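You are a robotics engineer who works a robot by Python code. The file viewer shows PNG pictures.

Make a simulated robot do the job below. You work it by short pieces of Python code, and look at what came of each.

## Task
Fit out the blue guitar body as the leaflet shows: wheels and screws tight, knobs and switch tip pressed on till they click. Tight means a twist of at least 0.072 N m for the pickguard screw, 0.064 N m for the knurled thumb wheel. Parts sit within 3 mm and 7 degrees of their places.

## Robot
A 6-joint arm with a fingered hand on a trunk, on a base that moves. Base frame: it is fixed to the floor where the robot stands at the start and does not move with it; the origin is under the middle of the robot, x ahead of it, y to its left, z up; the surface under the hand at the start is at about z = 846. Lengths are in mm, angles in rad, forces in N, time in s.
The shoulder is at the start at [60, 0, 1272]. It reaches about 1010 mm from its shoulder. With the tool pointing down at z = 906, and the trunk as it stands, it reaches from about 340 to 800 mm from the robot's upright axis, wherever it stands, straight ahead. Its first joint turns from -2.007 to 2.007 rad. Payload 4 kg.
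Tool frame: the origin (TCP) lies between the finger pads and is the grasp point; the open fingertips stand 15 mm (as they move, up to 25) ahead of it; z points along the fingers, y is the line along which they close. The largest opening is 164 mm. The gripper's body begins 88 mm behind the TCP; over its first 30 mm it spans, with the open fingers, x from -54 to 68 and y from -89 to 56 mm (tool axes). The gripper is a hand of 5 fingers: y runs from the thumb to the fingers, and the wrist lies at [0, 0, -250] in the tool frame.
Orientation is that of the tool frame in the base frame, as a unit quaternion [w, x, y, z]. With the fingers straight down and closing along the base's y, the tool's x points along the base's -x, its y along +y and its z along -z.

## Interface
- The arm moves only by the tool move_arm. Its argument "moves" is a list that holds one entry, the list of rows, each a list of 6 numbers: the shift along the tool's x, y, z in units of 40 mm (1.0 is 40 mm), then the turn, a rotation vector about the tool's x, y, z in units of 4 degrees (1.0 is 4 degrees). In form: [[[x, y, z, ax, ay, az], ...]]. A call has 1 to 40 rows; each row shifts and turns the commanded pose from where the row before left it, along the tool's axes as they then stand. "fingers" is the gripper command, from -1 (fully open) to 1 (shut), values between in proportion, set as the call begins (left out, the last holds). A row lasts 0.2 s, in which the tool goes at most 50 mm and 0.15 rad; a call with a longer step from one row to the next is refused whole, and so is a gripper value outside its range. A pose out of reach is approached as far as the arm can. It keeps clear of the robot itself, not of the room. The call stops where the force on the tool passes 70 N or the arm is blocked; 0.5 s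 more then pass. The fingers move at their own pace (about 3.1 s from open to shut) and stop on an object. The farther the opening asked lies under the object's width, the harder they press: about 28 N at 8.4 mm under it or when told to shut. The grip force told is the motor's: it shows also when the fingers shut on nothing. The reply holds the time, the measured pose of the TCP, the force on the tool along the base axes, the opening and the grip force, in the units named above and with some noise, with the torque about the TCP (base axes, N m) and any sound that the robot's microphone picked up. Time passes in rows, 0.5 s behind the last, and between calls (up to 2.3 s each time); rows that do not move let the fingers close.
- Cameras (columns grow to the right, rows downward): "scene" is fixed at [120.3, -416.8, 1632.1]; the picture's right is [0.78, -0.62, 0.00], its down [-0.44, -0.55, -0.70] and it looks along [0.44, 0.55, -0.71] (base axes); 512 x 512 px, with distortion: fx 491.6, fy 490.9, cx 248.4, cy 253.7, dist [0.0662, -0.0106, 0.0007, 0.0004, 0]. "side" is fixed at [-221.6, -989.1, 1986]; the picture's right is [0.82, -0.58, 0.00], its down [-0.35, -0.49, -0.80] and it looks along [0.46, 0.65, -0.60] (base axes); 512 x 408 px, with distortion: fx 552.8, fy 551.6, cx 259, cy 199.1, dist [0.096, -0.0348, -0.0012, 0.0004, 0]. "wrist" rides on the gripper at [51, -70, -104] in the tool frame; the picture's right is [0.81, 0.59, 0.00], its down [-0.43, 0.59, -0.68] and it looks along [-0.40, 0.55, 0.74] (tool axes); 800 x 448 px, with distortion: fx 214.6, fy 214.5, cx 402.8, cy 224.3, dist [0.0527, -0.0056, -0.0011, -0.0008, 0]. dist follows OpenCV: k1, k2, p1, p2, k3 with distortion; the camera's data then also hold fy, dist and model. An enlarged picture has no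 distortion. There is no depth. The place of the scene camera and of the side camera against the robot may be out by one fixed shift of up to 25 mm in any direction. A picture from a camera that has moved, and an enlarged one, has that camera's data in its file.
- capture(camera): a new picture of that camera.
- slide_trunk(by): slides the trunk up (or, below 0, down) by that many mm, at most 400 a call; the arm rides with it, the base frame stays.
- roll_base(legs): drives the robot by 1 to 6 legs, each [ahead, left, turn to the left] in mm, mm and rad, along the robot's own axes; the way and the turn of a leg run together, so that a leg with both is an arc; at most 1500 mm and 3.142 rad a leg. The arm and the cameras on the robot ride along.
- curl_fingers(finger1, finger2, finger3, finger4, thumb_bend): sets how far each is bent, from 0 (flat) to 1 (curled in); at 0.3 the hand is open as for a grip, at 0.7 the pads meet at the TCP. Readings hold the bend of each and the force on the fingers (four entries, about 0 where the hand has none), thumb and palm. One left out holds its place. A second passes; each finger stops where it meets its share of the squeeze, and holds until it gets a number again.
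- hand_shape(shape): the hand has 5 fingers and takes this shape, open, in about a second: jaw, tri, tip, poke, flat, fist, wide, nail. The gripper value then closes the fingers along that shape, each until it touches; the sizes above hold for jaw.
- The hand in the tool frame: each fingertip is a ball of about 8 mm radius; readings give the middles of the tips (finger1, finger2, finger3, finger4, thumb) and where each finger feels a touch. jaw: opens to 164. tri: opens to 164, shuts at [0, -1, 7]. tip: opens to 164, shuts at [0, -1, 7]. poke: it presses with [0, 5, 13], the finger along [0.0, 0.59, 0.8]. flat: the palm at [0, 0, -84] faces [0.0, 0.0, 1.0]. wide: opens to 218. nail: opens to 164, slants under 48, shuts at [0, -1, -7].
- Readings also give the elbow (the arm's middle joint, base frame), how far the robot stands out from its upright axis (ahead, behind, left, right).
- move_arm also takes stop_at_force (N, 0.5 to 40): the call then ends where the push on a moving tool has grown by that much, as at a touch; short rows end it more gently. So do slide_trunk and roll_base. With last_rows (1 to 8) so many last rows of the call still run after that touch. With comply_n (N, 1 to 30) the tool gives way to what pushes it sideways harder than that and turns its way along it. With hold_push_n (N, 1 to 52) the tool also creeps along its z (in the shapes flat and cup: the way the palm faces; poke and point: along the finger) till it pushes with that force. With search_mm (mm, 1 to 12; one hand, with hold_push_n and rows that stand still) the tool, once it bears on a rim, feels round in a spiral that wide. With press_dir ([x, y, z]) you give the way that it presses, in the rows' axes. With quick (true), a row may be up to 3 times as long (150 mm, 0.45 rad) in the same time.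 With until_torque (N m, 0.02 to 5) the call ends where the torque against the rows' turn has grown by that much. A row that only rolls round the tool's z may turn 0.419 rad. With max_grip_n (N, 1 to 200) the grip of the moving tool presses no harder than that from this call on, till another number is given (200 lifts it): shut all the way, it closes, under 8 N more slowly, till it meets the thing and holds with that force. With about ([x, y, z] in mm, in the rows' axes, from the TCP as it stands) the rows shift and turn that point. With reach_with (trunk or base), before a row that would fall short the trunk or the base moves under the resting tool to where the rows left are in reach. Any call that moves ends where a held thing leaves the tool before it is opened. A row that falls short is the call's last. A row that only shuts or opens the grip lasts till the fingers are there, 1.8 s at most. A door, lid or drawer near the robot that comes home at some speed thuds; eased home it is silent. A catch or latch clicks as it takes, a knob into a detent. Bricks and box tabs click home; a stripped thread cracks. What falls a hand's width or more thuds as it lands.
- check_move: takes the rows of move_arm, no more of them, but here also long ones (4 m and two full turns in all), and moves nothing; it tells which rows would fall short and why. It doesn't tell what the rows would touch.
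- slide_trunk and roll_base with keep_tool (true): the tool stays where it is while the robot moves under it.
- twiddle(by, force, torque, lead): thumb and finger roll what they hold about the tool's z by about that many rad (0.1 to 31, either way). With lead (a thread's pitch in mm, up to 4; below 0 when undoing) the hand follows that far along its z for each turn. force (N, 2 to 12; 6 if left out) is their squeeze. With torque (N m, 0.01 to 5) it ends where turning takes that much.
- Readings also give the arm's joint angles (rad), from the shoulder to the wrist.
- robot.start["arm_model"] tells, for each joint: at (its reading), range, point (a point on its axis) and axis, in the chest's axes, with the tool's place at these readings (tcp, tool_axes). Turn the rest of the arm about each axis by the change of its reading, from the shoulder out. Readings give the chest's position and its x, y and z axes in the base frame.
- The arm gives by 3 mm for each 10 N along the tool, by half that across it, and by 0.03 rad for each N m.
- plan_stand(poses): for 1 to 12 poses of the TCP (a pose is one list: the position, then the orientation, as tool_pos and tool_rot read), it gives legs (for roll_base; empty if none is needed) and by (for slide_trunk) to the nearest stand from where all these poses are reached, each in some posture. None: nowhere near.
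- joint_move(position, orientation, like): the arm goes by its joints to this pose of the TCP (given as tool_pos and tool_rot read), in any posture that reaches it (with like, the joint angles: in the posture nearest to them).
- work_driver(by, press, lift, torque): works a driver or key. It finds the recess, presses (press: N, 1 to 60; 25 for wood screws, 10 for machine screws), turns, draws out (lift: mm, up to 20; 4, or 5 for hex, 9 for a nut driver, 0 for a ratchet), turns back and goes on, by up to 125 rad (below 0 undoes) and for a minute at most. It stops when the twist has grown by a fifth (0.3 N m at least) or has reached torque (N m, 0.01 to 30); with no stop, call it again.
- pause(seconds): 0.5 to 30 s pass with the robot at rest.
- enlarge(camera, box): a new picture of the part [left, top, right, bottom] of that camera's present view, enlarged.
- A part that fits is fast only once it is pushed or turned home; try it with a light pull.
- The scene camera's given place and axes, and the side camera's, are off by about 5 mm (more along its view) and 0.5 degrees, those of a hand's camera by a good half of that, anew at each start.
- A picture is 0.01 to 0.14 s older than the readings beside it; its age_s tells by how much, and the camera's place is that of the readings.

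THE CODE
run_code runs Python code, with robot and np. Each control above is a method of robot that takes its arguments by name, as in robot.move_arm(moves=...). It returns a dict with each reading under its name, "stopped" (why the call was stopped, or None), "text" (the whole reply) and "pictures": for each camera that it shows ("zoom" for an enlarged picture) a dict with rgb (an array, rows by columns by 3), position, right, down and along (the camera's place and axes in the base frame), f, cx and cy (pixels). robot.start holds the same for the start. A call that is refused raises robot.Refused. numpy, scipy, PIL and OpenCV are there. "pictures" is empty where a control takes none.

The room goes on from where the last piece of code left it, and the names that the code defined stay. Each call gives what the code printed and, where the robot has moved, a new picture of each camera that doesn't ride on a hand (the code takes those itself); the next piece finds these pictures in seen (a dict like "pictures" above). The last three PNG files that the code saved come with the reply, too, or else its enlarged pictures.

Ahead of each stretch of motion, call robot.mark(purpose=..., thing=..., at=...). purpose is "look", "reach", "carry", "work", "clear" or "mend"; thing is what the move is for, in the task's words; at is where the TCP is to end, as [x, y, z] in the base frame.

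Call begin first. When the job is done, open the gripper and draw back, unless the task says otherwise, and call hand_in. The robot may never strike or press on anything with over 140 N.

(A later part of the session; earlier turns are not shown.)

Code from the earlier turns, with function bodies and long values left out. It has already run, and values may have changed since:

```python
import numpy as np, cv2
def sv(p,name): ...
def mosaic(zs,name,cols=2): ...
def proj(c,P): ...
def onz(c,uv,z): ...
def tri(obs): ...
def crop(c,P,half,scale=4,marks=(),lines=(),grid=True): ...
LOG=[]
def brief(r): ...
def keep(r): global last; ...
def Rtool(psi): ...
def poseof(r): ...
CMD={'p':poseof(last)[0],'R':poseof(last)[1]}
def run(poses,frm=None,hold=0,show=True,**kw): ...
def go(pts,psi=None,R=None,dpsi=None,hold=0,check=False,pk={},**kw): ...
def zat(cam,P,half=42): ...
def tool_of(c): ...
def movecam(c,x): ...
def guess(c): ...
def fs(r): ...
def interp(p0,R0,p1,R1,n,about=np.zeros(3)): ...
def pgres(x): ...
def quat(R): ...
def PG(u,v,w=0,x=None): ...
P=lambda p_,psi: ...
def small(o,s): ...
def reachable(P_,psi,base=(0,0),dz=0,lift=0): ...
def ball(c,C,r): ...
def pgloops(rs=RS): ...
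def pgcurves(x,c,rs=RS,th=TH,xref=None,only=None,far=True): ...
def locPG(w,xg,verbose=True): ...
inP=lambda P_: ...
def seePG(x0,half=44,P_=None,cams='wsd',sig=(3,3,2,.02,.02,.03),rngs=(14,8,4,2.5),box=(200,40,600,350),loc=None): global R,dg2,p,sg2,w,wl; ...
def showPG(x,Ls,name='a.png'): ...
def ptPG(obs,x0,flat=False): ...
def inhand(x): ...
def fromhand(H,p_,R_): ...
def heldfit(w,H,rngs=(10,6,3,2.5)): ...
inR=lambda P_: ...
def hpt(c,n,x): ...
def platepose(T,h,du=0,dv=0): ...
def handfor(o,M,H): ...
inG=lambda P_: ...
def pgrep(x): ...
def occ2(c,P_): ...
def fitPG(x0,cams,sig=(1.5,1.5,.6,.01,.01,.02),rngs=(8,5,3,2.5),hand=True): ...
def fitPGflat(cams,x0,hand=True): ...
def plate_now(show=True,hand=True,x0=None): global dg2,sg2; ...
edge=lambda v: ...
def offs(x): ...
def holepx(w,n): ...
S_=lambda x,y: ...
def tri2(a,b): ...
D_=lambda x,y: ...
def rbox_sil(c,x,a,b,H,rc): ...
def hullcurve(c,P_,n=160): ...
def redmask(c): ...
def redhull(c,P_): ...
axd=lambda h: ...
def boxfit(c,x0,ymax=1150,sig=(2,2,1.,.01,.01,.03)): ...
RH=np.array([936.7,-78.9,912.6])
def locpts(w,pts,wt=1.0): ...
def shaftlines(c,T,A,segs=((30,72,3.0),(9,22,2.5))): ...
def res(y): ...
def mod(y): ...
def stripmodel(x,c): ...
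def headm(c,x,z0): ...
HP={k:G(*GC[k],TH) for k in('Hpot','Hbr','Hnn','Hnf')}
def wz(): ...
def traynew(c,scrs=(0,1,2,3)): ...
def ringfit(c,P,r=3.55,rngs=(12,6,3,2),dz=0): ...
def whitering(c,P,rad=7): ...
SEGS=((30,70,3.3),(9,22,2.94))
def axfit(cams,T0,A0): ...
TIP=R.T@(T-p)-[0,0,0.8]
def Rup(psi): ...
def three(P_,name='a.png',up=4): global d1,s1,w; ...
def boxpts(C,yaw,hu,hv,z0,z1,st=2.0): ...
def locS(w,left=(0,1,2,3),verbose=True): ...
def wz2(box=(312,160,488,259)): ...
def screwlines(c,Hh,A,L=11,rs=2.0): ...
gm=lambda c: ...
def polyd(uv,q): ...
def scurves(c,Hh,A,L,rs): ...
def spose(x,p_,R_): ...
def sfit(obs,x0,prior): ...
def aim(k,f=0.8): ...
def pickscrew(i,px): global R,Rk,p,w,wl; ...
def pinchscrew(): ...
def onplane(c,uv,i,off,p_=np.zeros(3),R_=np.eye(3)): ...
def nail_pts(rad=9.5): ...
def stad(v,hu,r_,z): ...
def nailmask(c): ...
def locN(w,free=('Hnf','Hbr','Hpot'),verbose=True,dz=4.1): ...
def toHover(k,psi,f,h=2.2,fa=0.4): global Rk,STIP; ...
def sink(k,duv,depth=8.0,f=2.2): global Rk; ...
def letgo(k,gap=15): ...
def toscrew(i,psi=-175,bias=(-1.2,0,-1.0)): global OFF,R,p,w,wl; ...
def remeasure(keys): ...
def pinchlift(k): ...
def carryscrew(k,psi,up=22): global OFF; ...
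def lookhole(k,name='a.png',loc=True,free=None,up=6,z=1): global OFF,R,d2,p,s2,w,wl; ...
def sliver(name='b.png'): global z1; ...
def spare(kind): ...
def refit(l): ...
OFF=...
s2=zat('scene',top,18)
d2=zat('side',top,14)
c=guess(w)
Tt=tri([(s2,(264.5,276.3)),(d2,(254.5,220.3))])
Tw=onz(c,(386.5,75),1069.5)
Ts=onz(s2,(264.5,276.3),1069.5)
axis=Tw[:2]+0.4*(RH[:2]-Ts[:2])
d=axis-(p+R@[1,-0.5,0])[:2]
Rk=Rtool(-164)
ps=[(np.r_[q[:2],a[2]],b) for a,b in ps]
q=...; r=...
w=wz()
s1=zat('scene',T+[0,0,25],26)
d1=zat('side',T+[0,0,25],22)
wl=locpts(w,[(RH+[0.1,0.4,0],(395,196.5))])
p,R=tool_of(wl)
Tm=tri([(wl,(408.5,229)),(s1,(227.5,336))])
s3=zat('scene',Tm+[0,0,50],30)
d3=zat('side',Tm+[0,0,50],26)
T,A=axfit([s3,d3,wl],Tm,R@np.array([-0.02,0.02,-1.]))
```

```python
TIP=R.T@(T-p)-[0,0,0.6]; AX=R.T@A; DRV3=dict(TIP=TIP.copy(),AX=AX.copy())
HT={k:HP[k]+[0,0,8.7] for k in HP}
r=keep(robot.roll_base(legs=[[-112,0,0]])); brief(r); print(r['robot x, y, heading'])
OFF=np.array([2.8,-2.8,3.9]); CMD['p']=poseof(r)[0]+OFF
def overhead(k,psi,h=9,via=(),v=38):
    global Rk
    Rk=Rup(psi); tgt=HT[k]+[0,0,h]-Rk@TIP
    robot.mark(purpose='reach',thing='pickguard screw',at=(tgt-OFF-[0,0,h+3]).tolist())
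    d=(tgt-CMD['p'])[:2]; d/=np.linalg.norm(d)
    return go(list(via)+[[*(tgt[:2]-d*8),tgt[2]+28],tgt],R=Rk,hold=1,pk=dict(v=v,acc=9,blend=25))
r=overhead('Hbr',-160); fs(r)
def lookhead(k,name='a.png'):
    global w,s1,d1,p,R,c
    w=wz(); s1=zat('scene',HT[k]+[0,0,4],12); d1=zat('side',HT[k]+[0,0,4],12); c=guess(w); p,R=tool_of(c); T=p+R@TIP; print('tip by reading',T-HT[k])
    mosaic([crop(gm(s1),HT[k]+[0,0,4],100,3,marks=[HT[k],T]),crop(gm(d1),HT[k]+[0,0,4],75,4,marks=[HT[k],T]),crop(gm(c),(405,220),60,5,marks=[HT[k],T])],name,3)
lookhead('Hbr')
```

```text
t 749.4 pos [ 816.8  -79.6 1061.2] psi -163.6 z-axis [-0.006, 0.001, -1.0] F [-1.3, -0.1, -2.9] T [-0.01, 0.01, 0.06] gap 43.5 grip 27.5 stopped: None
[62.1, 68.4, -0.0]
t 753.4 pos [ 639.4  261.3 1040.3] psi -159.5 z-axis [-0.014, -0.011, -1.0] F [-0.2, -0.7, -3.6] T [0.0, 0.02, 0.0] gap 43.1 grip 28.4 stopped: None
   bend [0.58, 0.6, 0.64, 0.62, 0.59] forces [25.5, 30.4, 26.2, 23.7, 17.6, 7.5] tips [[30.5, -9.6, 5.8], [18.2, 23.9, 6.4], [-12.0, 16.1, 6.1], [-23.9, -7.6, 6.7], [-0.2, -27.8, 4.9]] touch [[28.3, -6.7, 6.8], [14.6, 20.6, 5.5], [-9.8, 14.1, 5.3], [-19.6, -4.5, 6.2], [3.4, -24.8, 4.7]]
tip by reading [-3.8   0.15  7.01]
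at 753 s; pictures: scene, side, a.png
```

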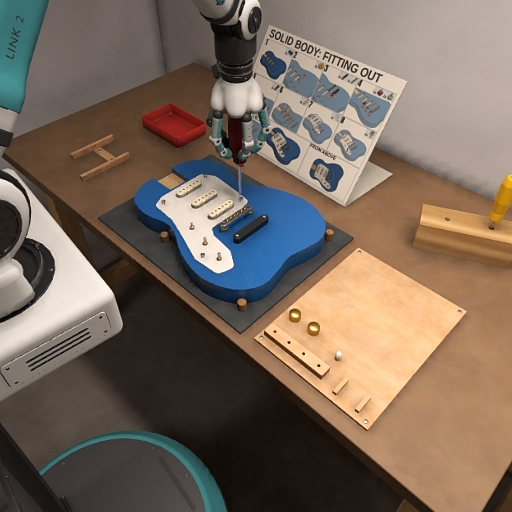

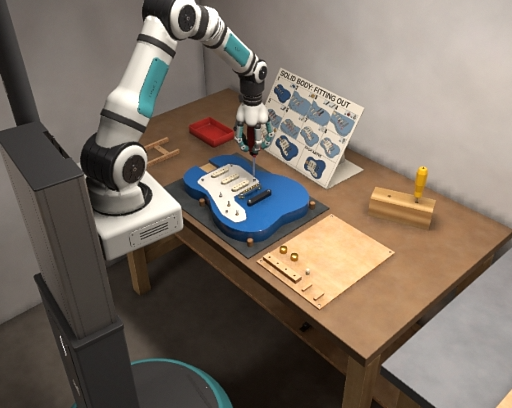

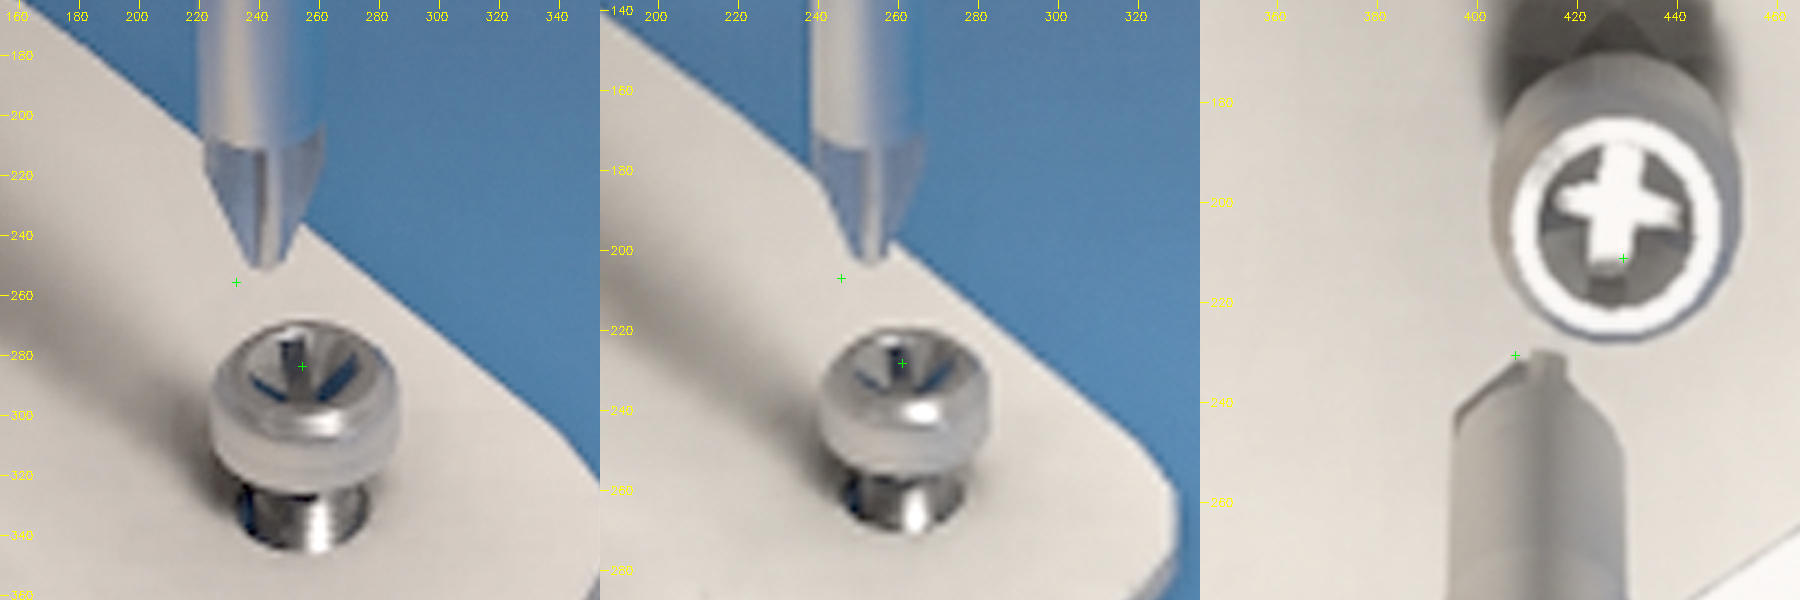

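```python
def reltip(k,ring_w,tip_w,ring_s,tip_s):
    Hs=onz(s1,ring_s,HT[k][2]); cw=movecam(c,np.r_[Hs-onz(c,ring_w,Hs[2]),0,0,0]); T=tri([(cw,tip_w),(s1,tip_s)])
    pp,RR=tool_of(cw); print('head',Hs-HT[k],'tip-head',T-Hs,'res',proj(cw,T)-tip_w,proj(s1,T)-tip_s,'tip in tool',RR.T@(T-pp)); return T-Hs,RR.T@(T-pp)
e,TIPn=reltip('Hbr',(427.7,205),(412.8,233),(255.5,283.5),(243,248))
TIP=np.r_[TIPn[:2],TIP[2]]
def centre(e,h=5.5,g=0.9):
    return run([(CMD['p']+np.r_[-e[:2]*g*f,-(e[2]-h)*f],CMD['R']) for f in(0.5,1)],hold=1)
r=centre(e); lookhead('Hbr')
```

```text
head [ 0.16 -0.04  0.  ] tip-head [-2.9  -0.99  8.64] res [-0.04 -0.02] [ 0.05 -0.01] tip in tool [  7.54  -0.62 130.08]
t 754.2 pos [ 641.7  261.6 1038.3] psi -159.5 z-axis [-0.014, -0.011, -1.0] F [-0.3, -0.6, -2.6] T [-0.03, 0.02, 0.01] gap 43.1 grip 28.0 stopped: None
tip by reading [-0.26 -0.02  4.87]
at 754 s; pictures: scene, side, a.png
```

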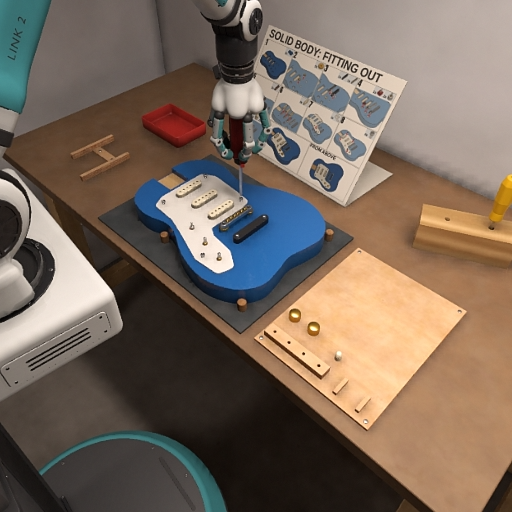

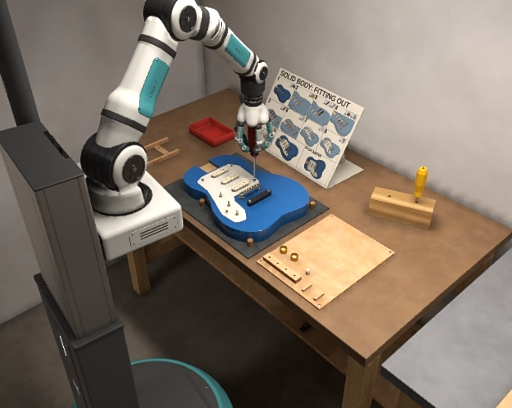

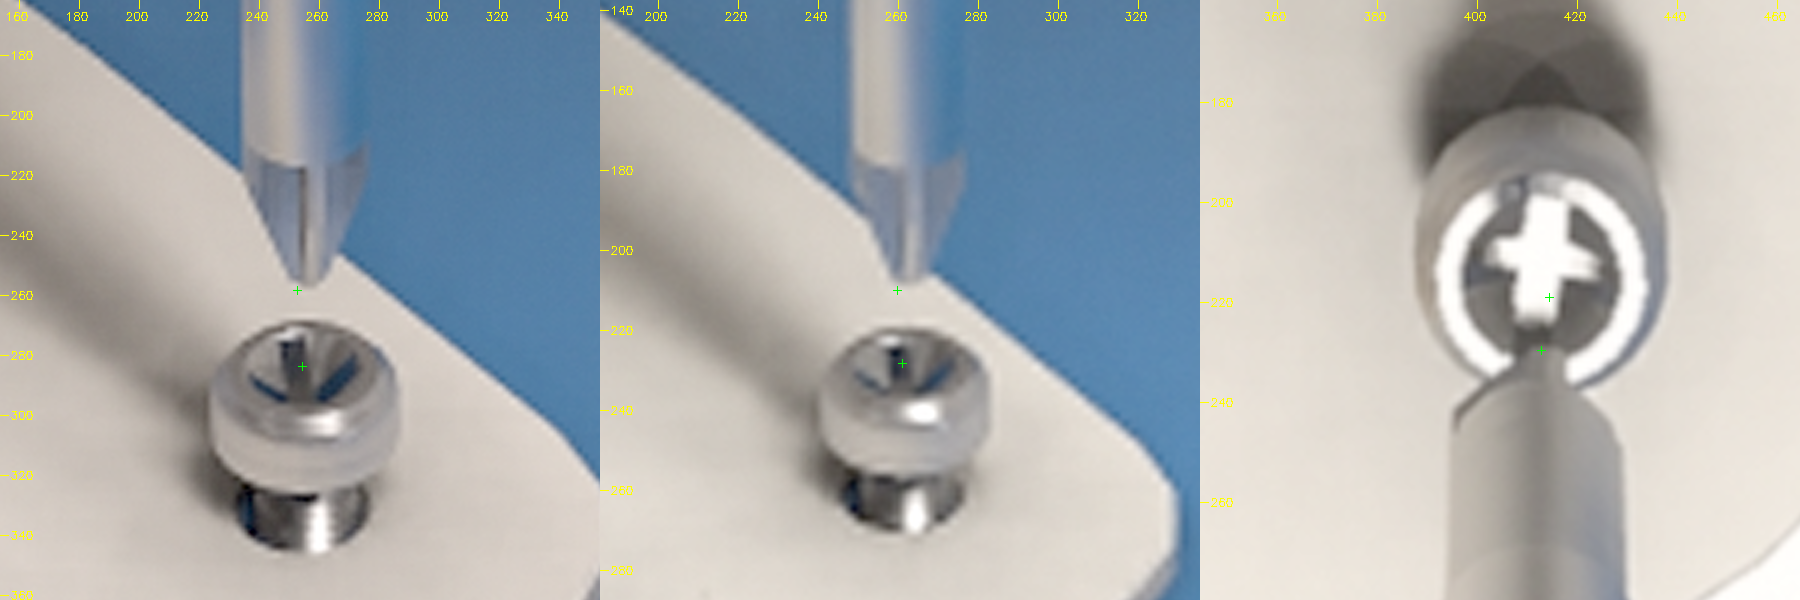

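```python
robot.mark(purpose='work',thing='pickguard screw',at=(poseof(last)[0]-[0,0,14]).tolist())
t0=last['t']; r=keep(robot.work_driver(by=60,press=14,lift=5,torque=0.12)); print(r['text']); print(r['t']-t0)
lookhead('Hbr')
```

```text
t: 778.3
tool_pos: [646.2, 258.6, 1027.1]
tool_rot: [-0.006, 0.983, 0.182, -0.018]
wrist_force: [0.1, -0.3, -2.7]
wrist_torque: [-0.02, 0.02, -0.01]
finger_gap: 43.9
finger_force: 28.4
shape: jaw
bend: [0.58, 0.6, 0.65, 0.64, 0.59]
finger forces: [24.0, 28.3, 23.1, 21.3, 20.8, 10.5]
fingertips: [[30.9, -11.0, 5.6], [18.2, 23.9, 6.4], [-12.8, 15.1, 4.9], [-19.3, -13.2, 4.1], [0.2, -25.7, 4.0]]
touch: [[27.3, -7.9, 5.7], [15.0, 21.1, 6.7], [-10.1, 13.2, 4.6], [-15.7, -9.2, 3.4], [3.0, -23.1, 4.0]]
joint angles: [-0.333, 0.644, 0.0, 1.695, 0.026, 0.836, 1.524]
elbow: [351.2, 149.0, 1533.9]
trunk travel left (down, up): [-800.0, 190.0]
robot x, y, heading: [62.0, 68.4, -0.0]
stands out: [650.0, 346.0, 308.0, 308.0]
chest position: [65.5, 71.6, 1271.7]
chest axes: [[1.0, 0.0015, -0.002], [-0.0015, 1.0, -0.0017], [0.002, 0.0017, 1.0]]
turned: 0.0
stopped: the bit climbs out: the screw is home, or wants a harder push
24.09999999999991
tip by reading [ 0.23 -0.59 -5.77]
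at 778 s; pictures: scene, side, a.png
```

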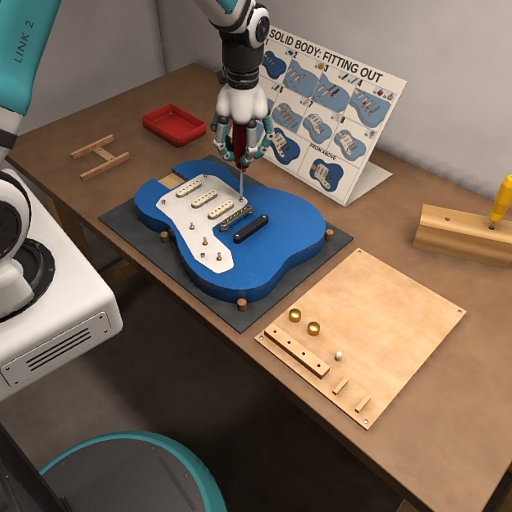

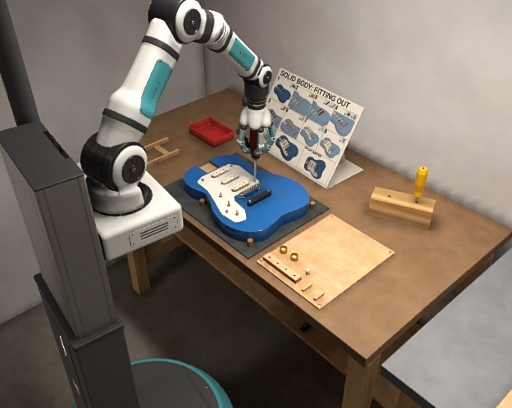

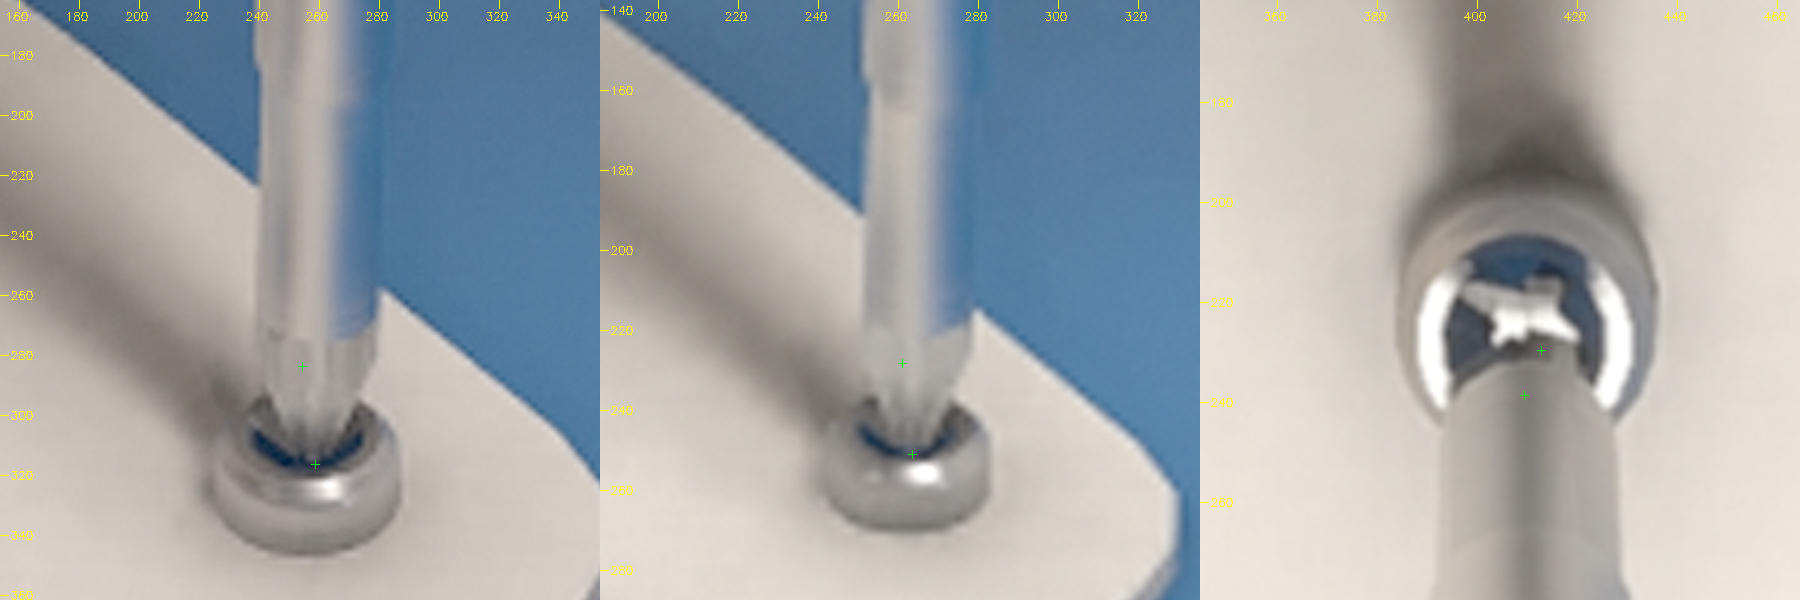

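```python
import inspect
s1=zat('scene',HP['Hbr']+[0,0,4],12); d1=zat('side',HP['Hbr']+[0,0,4],12); w=wz(); c=guess(w)
P0=HP['Hbr']
mk=[P0,P0+[0,0,4.1],HT['Hbr']]
s2=zat('scene',HP['Hnf']+[0,0,4],12)
mk2=[HP['Hnf'],HP['Hnf']+[0,0,4.1],HT['Hnf']]
mosaic([crop(gm(s1),P0+[0,0,4],100,4),crop(gm(s2),HP['Hnf']+[0,0,4],100,4),crop(gm(d1),P0+[0,0,4],80,5),crop(gm(c),(405,220),66,6)],'a.png',2)
```

```text
at 778 s; pictures: a.png
```

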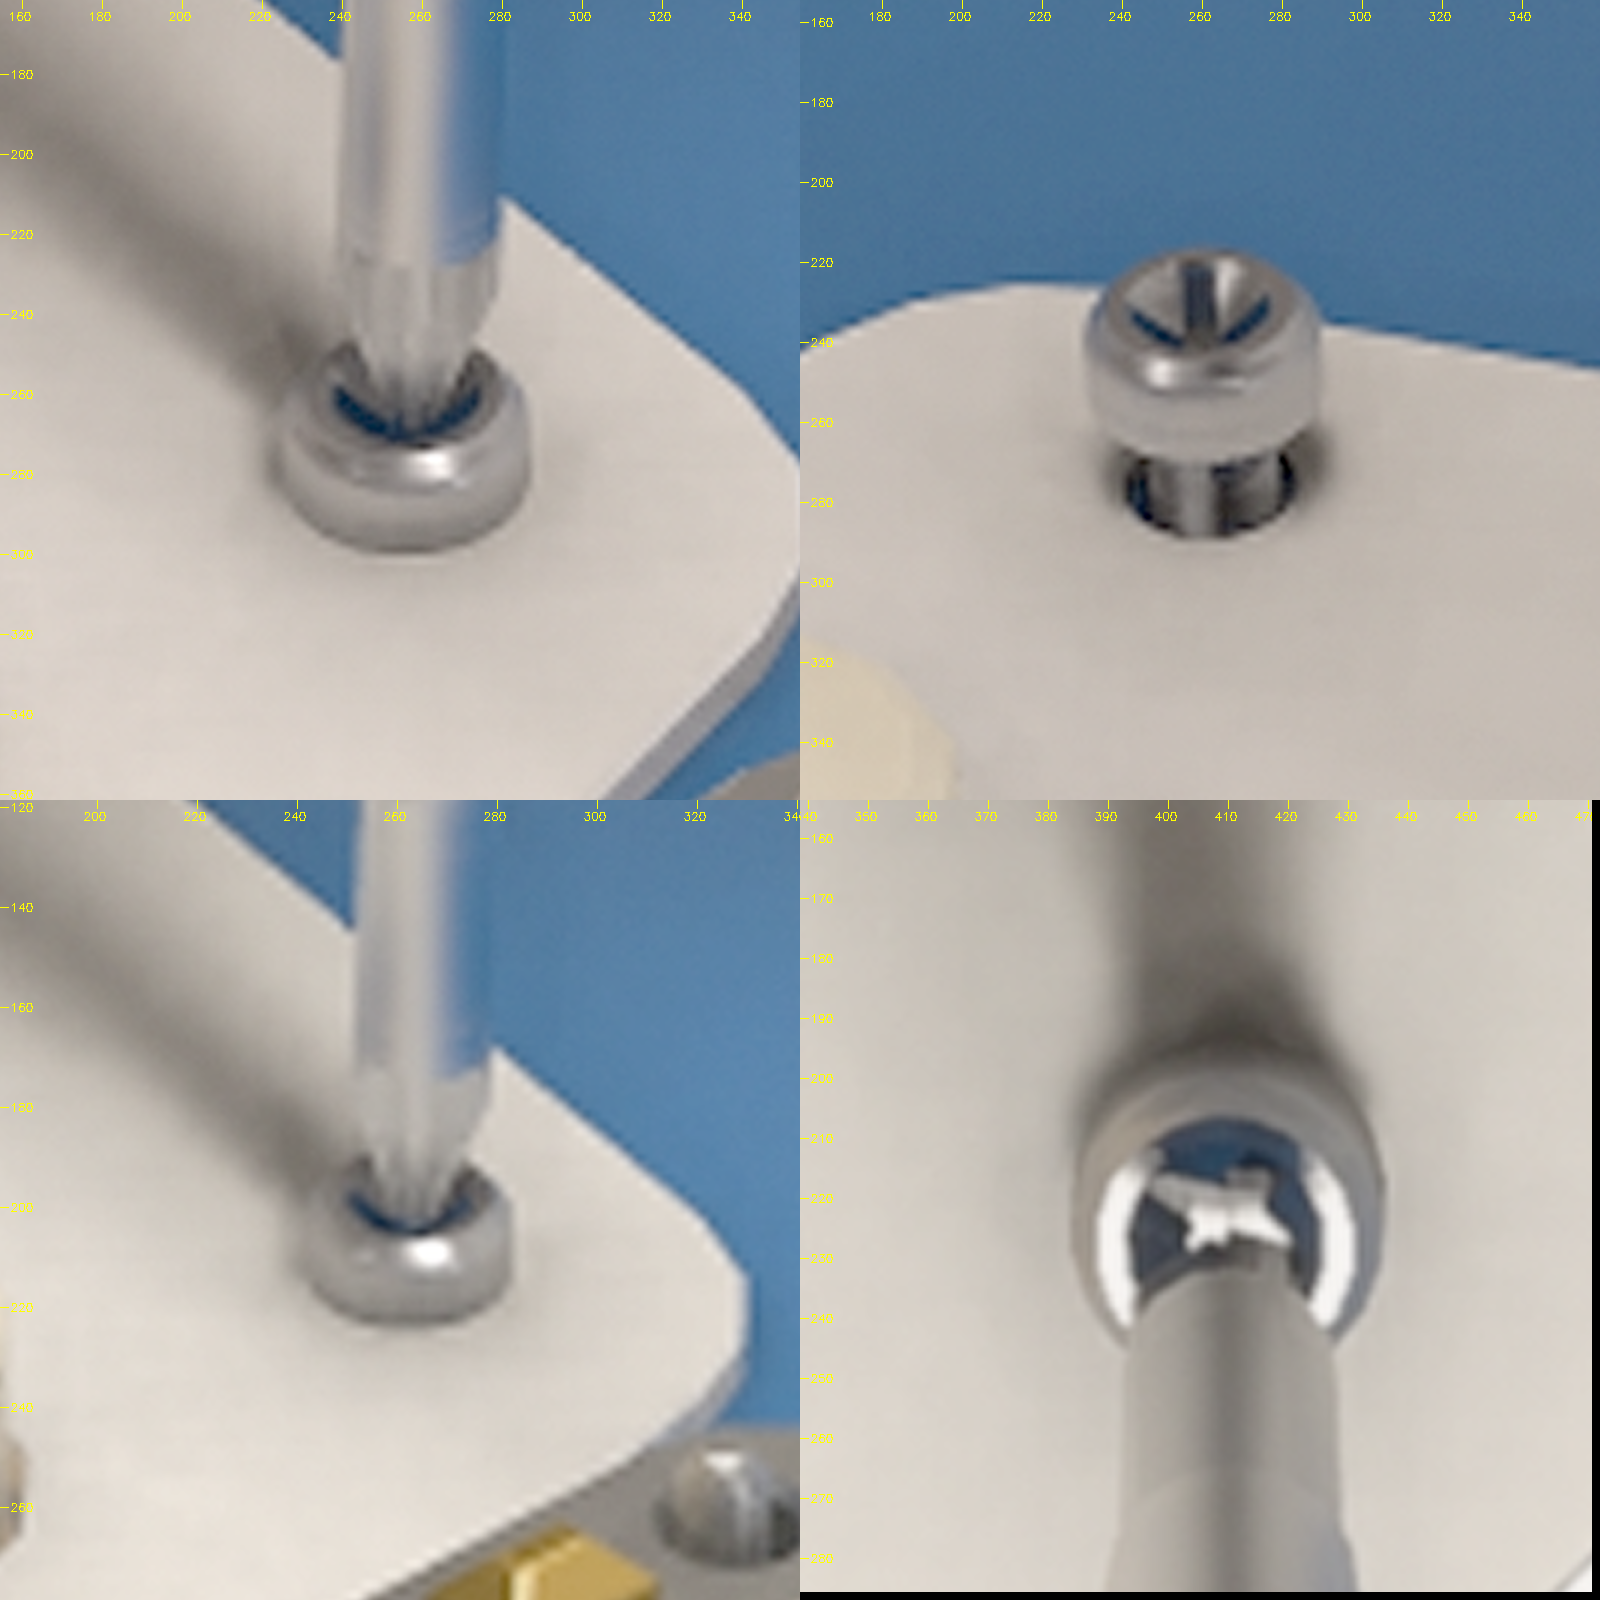

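```python
for r in LOG:
    if 596<r['t']<640: print(r['t'],r['tool_pos'],'F',r['wrist_force'],'T',r['wrist_torque'],'mf',r.get('mean force'),'gap',r['finger_gap'],'|',(r['stopped'] or '')[:70])
print(LOG[-2]['fingertips'],LOG[-1]['fingertips'])
print(poseof(LOG[-2])[1].round(3),poseof(LOG[-1])[1].round(3))
display_=zat('scene',np.array([650,258,1020.]),60); sv(gm(display_)['rgb'],'a.png')
```

```text
597.0 [482.4, -42.7, 997.8] F [-1.2, -0.6, -2.7] T [-0.01, 0.03, 0.03] mf None gap 42.4 | 
599.0 [482.3, -42.0, 991.5] F [-0.5, 0.0, -4.2] T [-0.02, -0.02, -0.02] mf None gap 42.4 | stopped in row 8: the force on the tool changed by as much as was aske
600.0 [482.5, -42.2, 991.3] F [-0.5, -0.6, -0.4] T [0.01, 0.01, -0.01] mf [-0.12, 0.32, -1.27] gap 42.4 | 
601.7 [482.0, -41.5, 998.9] F [0.8, -1.2, -3.2] T [0.01, 0.02, 0.01] mf [0.41, -0.06, -3.24] gap 42.4 | 
603.8 [483.2, -42.0, 992.3] F [-0.5, -0.2, -3.7] T [0.0, 0.0, 0.0] mf [0.14, -0.3, 3.63] gap 42.3 | stopped in row 8: the force on the tool changed by as much as was aske
604.9 [483.4, -41.5, 993.4] F [0.5, -0.3, -3.7] T [-0.02, -0.02, -0.01] mf [-0.1, 0.01, -3.17] gap 42.4 | 
606.4 [482.3, -43.1, 991.2] F [-0.2, 0.2, 6.0] T [0.01, -0.04, 0.03] mf [0.34, -0.15, 4.62] gap 42.4 | 
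609.7 [482.2, -42.7, 995.1] F [1.1, 0.8, -4.1] T [0.01, 0.02, -0.05] mf [0.15, -0.24, -3.58] gap 42.3 | 
612.6 [815.6, -78.1, 1057.1] F [-0.3, 0.1, -3.9] T [-0.01, 0.02, -0.02] mf None gap 42.0 | 
614.4 [930.7, -78.3, 1056.9] F [0.2, 0.5, -3.7] T [0.0, 0.02, 0.01] mf None gap 42.0 | 
618.8 [928.5, -78.5, 977.5] F [-0.6, 1.2, -1.4] T [0.05, 0.11, 0.03] mf [-1.09, 1.07, -2.03] gap 41.8 | 
620.5 [928.8, -79.1, 978.7] F [0.3, -0.4, 2.3] T [0.0, -0.02, -0.04] mf [-0.42, 0.34, 0.96] gap 61.6 | 
622.5 [927.9, -76.5, 1094.8] F [0.3, 0.9, -0.2] T [-0.01, -0.02, 0.01] mf None gap 61.5 | 
624.1 [815.2, -76.9, 1095.5] F [0.1, -0.5, 0.3] T [0.02, -0.03, 0.0] mf None gap 61.5 | 
625.0 [816.3, -76.9, 1095.3] F [0.3, 0.5, -0.8] T [0.01, 0.01, -0.02] mf None gap 158.1 | 
628.9 [487.9, -41.1, 885.0] F [0.3, 0.3, -0.7] T [0.0, -0.03, -0.03] mf [0.25, 0.23, -0.06] gap 15.9 | 
631.3 [488.0, -41.9, 860.1] F [0.0, -0.6, -0.4] T [0.03, -0.01, 0.03] mf None gap 15.9 | stopped in row 9: the force on the tool changed by as much as was aske
633.0 [487.2, -41.1, 861.3] F [0.2, 1.3, 2.8] T [-0.02, 0.03, 0.01] mf [0.22, 0.98, 3.23] gap 4.3 | 
634.0 [487.9, -40.8, 866.4] F [0.5, -0.2, 0.0] T [-0.01, 0.04, 0.02] mf None gap 3.9 | 
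635.0 [488.0, -41.1, 866.4] F [-0.4, 0.4, 0.8] T [0.01, 0.02, 0.0] mf [-0.11, -0.06, 0.05] gap 92.0 | 
637.0 [487.9, -38.6, 920.6] F [-0.5, -0.1, 0.1] T [-0.01, 0.01, 0.0] mf None gap 92.0 | 
[[30.5, -9.6, 5.8], [18.2, 23.9, 6.4], [-12.0, 16.1, 6.1], [-23.9, -7.6, 6.7], [-0.2, -27.8, 4.9]] [[30.9, -11.0, 5.6], [18.2, 23.9, 6.4], [-12.8, 15.1, 4.9], [-19.3, -13.2, 4.1], [0.2, -25.7, 4.0]]
[[ 0.94  0.35 -0.01]
 [ 0.35 -0.94 -0.01]
 [-0.02  0.01 -1.  ]] [[ 0.93  0.36 -0.04]
 [ 0.36 -0.93  0.01]
 [-0.03 -0.02 -1.  ]]
at 778 s; pictures: a.png
```

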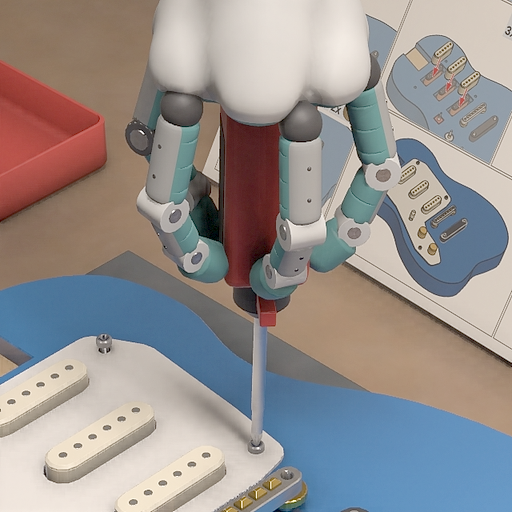

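```python
robot.mark(purpose='work',thing='pickguard screw',at=[646.2,258.6,1022])
Z=[[0.]*6]
def show(r): print(r['t'],r['tool_pos'],'F',r['wrist_force'],'T',r['wrist_torque'],'mf',r.get('mean force'),'gap',r['finger_gap'],'|',(r['stopped'] or '')[:90],[l for l in r['text'].split('\n') if 'sound' in l or 'hear' in l])
r=keep(robot.move_arm(moves=[Z*6],hold_push_n=10)); show(r)
for i in range(2):
    r=keep(robot.pause(seconds=0.5)); show(r)
r=keep(robot.move_arm(moves=[[[0,0,-2.0/40,0,0,0]]])); show(r)
print(r['text'])
```

```text
779.7 [646.9, 259.4, 1025.3] F [0.2, -0.7, 9.7] T [0.0, 0.01, 0.05] mf [-0.43, -0.3, 5.95] gap 43.9 |  []
780.2 [646.8, 259.4, 1025.4] F [0.0, -0.2, 8.3] T [-0.03, 0.03, -0.01] mf [0.05, -0.62, 7.07] gap 43.8 |  []
780.8 [645.3, 258.6, 1023.5] F [0.0, 0.0, 2.2] T [0.07, -0.15, 0.0] mf [-0.17, -0.39, 7.49] gap 43.8 |  []
781.1 [645.3, 258.0, 1025.7] F [0.3, 0.8, 5.1] T [0.03, 0.11, 0.08] mf None gap 43.8 |  []
t: 781.1
tool_pos: [645.3, 258.0, 1025.7]
tool_rot: [-0.006, 0.983, 0.185, -0.017]
wrist_force: [0.3, 0.8, 5.1]
wrist_torque: [0.03, 0.11, 0.08]
finger_gap: 43.8
finger_force: 27.9
shape: jaw
bend: [0.58, 0.59, 0.65, 0.65, 0.59]
finger forces: [23.4, 28.5, 23.0, 21.7, 22.2, 12.9]
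fingertips: [[30.9, -11.0, 5.6], [18.2, 23.9, 6.4], [-14.2, 15.2, 4.8], [-16.5, -13.0, 3.3], [0.2, -25.7, 4.0]]
touch: [[27.2, -8.3, 6.1], [14.4, 21.6, 6.3], [-9.3, 12.0, 4.9], [-15.4, -9.6, 3.9], [3.2, -22.1, 4.2]]
joint angles: [-0.335, 0.649, 0.0, 1.691, 0.026, 0.831, 1.517]
elbow: [353.1, 151.1, 1529.4]
joints allow a turn about the tool's z of: [1.396, -4.538]
trunk travel left (down, up): [-800.0, 190.0]
robot x, y, heading: [62.0, 68.4, -0.0]
stands out: [650.0, 346.0, 308.0, 308.0]
chest position: [64.9, 71.3, 1271.7]
chest axes: [[1.0, 0.0015, -0.0012], [-0.0015, 1.0, -0.0014], [0.0012, 0.0014, 1.0]]
at 781 s; pictures: scene, side
```

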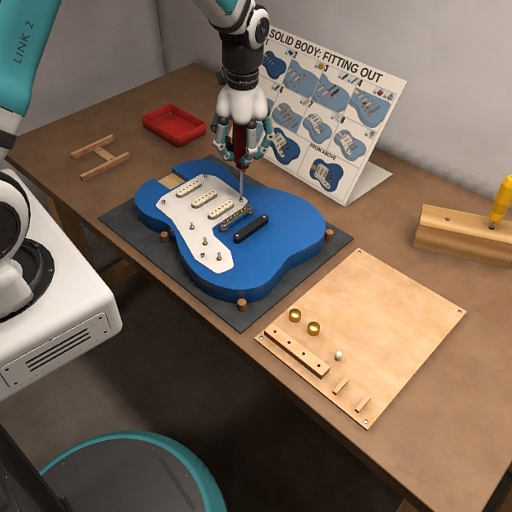

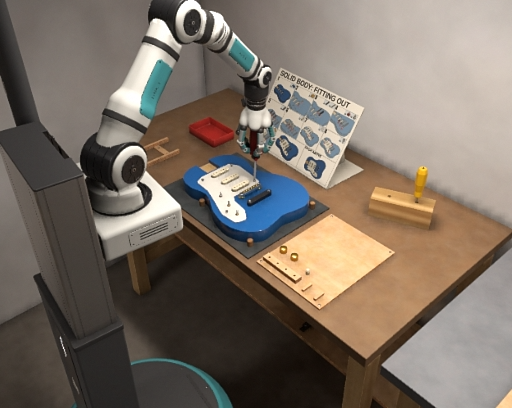

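```python
r=keep(robot.move_arm(moves=[[[0,0,-1.5/40,0,0,0]]+Z*2])); show(r)
rows=[[0,0,0.6/40,0,0,0.25/4]]*11
try:
    r=keep(robot.move_arm(moves=[rows],until_torque=0.11,about=[7.5,-0.6,130])); show(r); print(r['stopped'])
    r=keep(robot.pause(seconds=0.5)); show(r)
    f=r['mean force'][2]+3.2
    r=keep(robot.move_arm(moves=[[[0,0,-(f*0.3+2.5)/40,0,0,0]]+Z])); show(r)
except robot.Refused as e: print('refused',e)
```

```text
783.8 [645.4, 258.0, 1026.0] F [0.1, 0.4, 1.2] T [0.09, 0.01, 0.04] mf [0.17, 0.87, 2.42] gap 44.2 |  []
785.5 [645.4, 257.5, 1025.9] F [-0.5, 0.4, 1.5] T [0.05, 0.05, 0.02] mf None gap 43.8 | stopped in row 7: the torque grew by the amount asked; the commanded pose is now the measu []
stopped in row 7: the torque grew by the amount asked; the commanded pose is now the measured one
786.1 [645.5, 257.6, 1025.9] F [-0.2, 0.1, 0.7] T [0.03, 0.06, 0.01] mf [-0.76, 0.4, 0.39] gap 43.8 |  []
786.7 [645.3, 258.3, 1026.8] F [0.5, -0.3, -4.0] T [-0.01, 0.03, -0.01] mf None gap 43.7 |  []
at 787 s; pictures: scene, side
```

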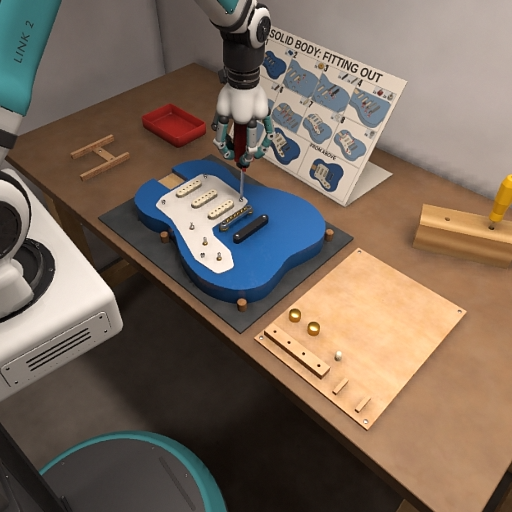

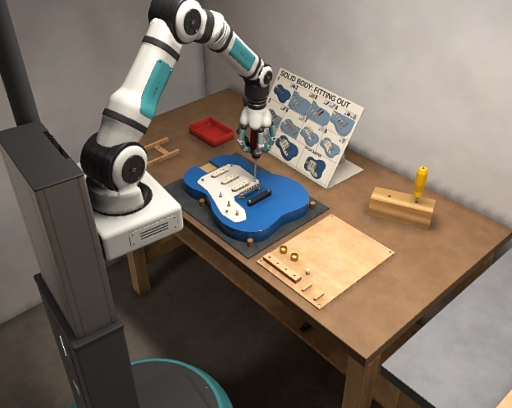

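```python
CMD['p']=poseof(last)[0]+OFF; CMD['R']=poseof(last)[1]
HT0=dict((k,v.copy()) for k,v in HT.items())
HT['Hbr']=HP['Hbr']+[0,0,4.1]
lookhead('Hbr')
sA=zat('scene',HP['Hbr']+[0,0,40],42); dA=zat('side',HP['Hbr']+[0,0,40],42)
T=p+R@TIP
mosaic([crop(gm(sA),HP['Hbr']+[0,0,40],150,3,lines=[np.array([T,T+R@AX*90])]),crop(gm(dA),HP['Hbr']+[0,0,40],150,3,lines=[np.array([T,T+R@AX*90])])],'b.png',2)
```

```text
tip by reading [-0.1   0.31 -1.84]
at 787 s; pictures: a.png, b.png
```

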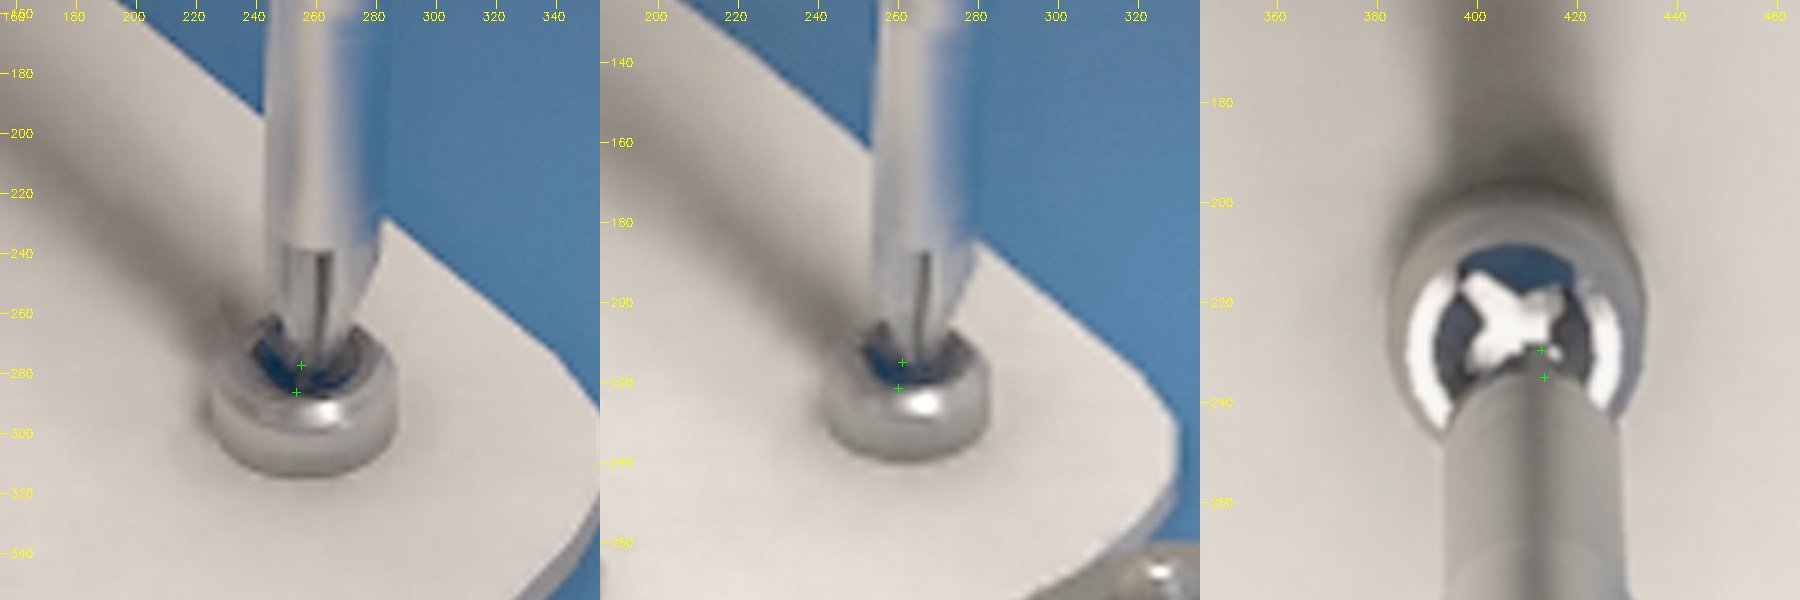

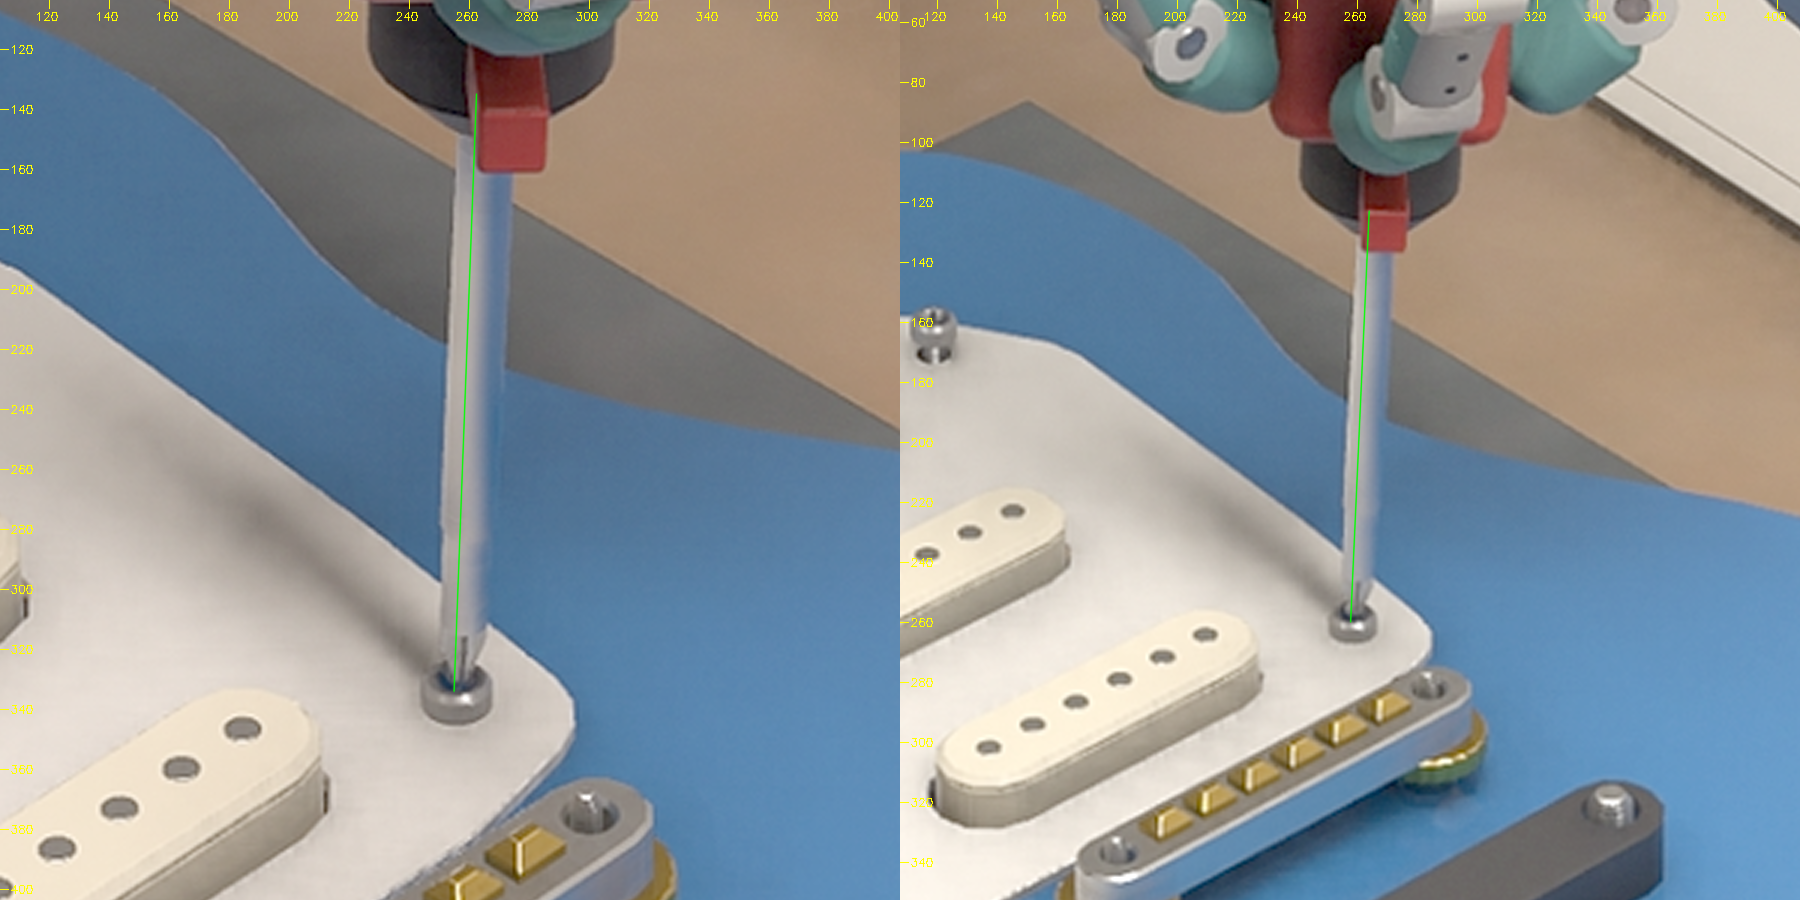

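```python
TIP=np.array([7.5,-0.6,130.2]); OFF=np.array([3.0,-3.0,3.9]); CMD['p']=poseof(last)[0]+OFF
p0=CMD['p'].copy()
r=overhead('Hnf',-163,h=7,via=[p0+[0,0,14],p0+[-3,20,34]])
lookhead('Hnf')
```

```text
t 789.2 pos [ 628.4  384.6 1039.1] psi -162.6 z-axis [-0.002, -0.01, -1.0] F [1.0, -0.5, -3.2] T [0.02, 0.03, -0.02] gap 43.7 grip 28.2 stopped: None
tip by reading [-0.19  0.21  7.45]
at 789 s; pictures: scene, side, a.png
```

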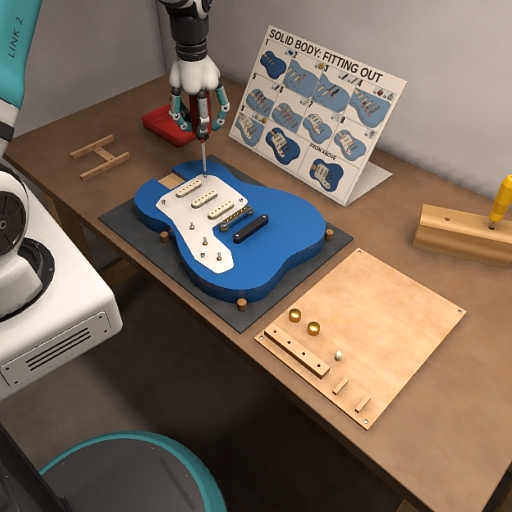

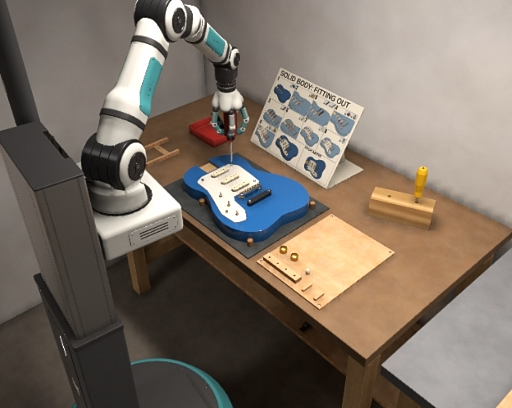

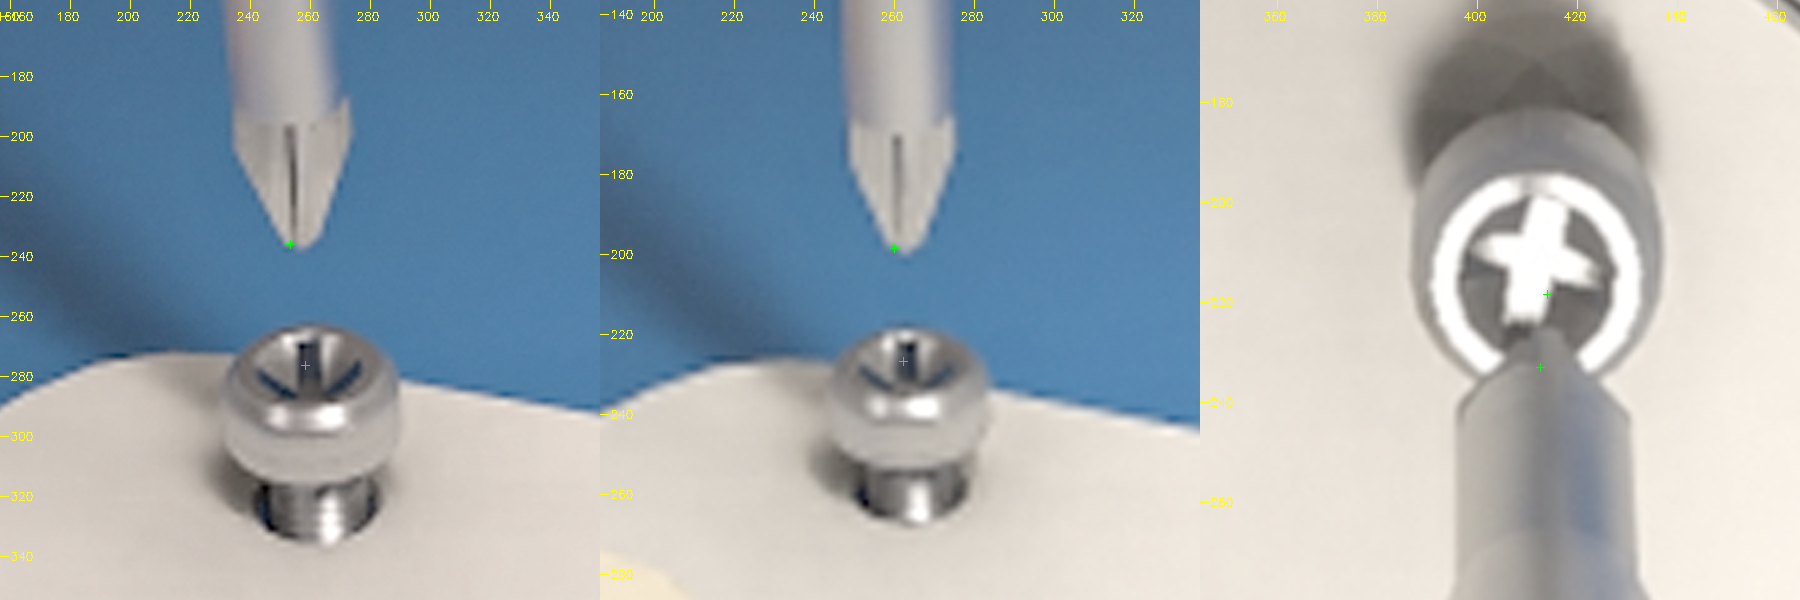

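```python
e,Tt=reltip('Hnf',(411.7,215.5),(413.5,226.8),(259.8,276),(257,235))
```

```text
head [ 0.21 -0.08  0.  ] tip-head [0.44 0.48 7.17] res [-0.2  -0.05] [ 0.23 -0.04] tip in tool [  8.14  -1.3  130.47]
at 789 s; pictures: none, as the robot has not moved
```

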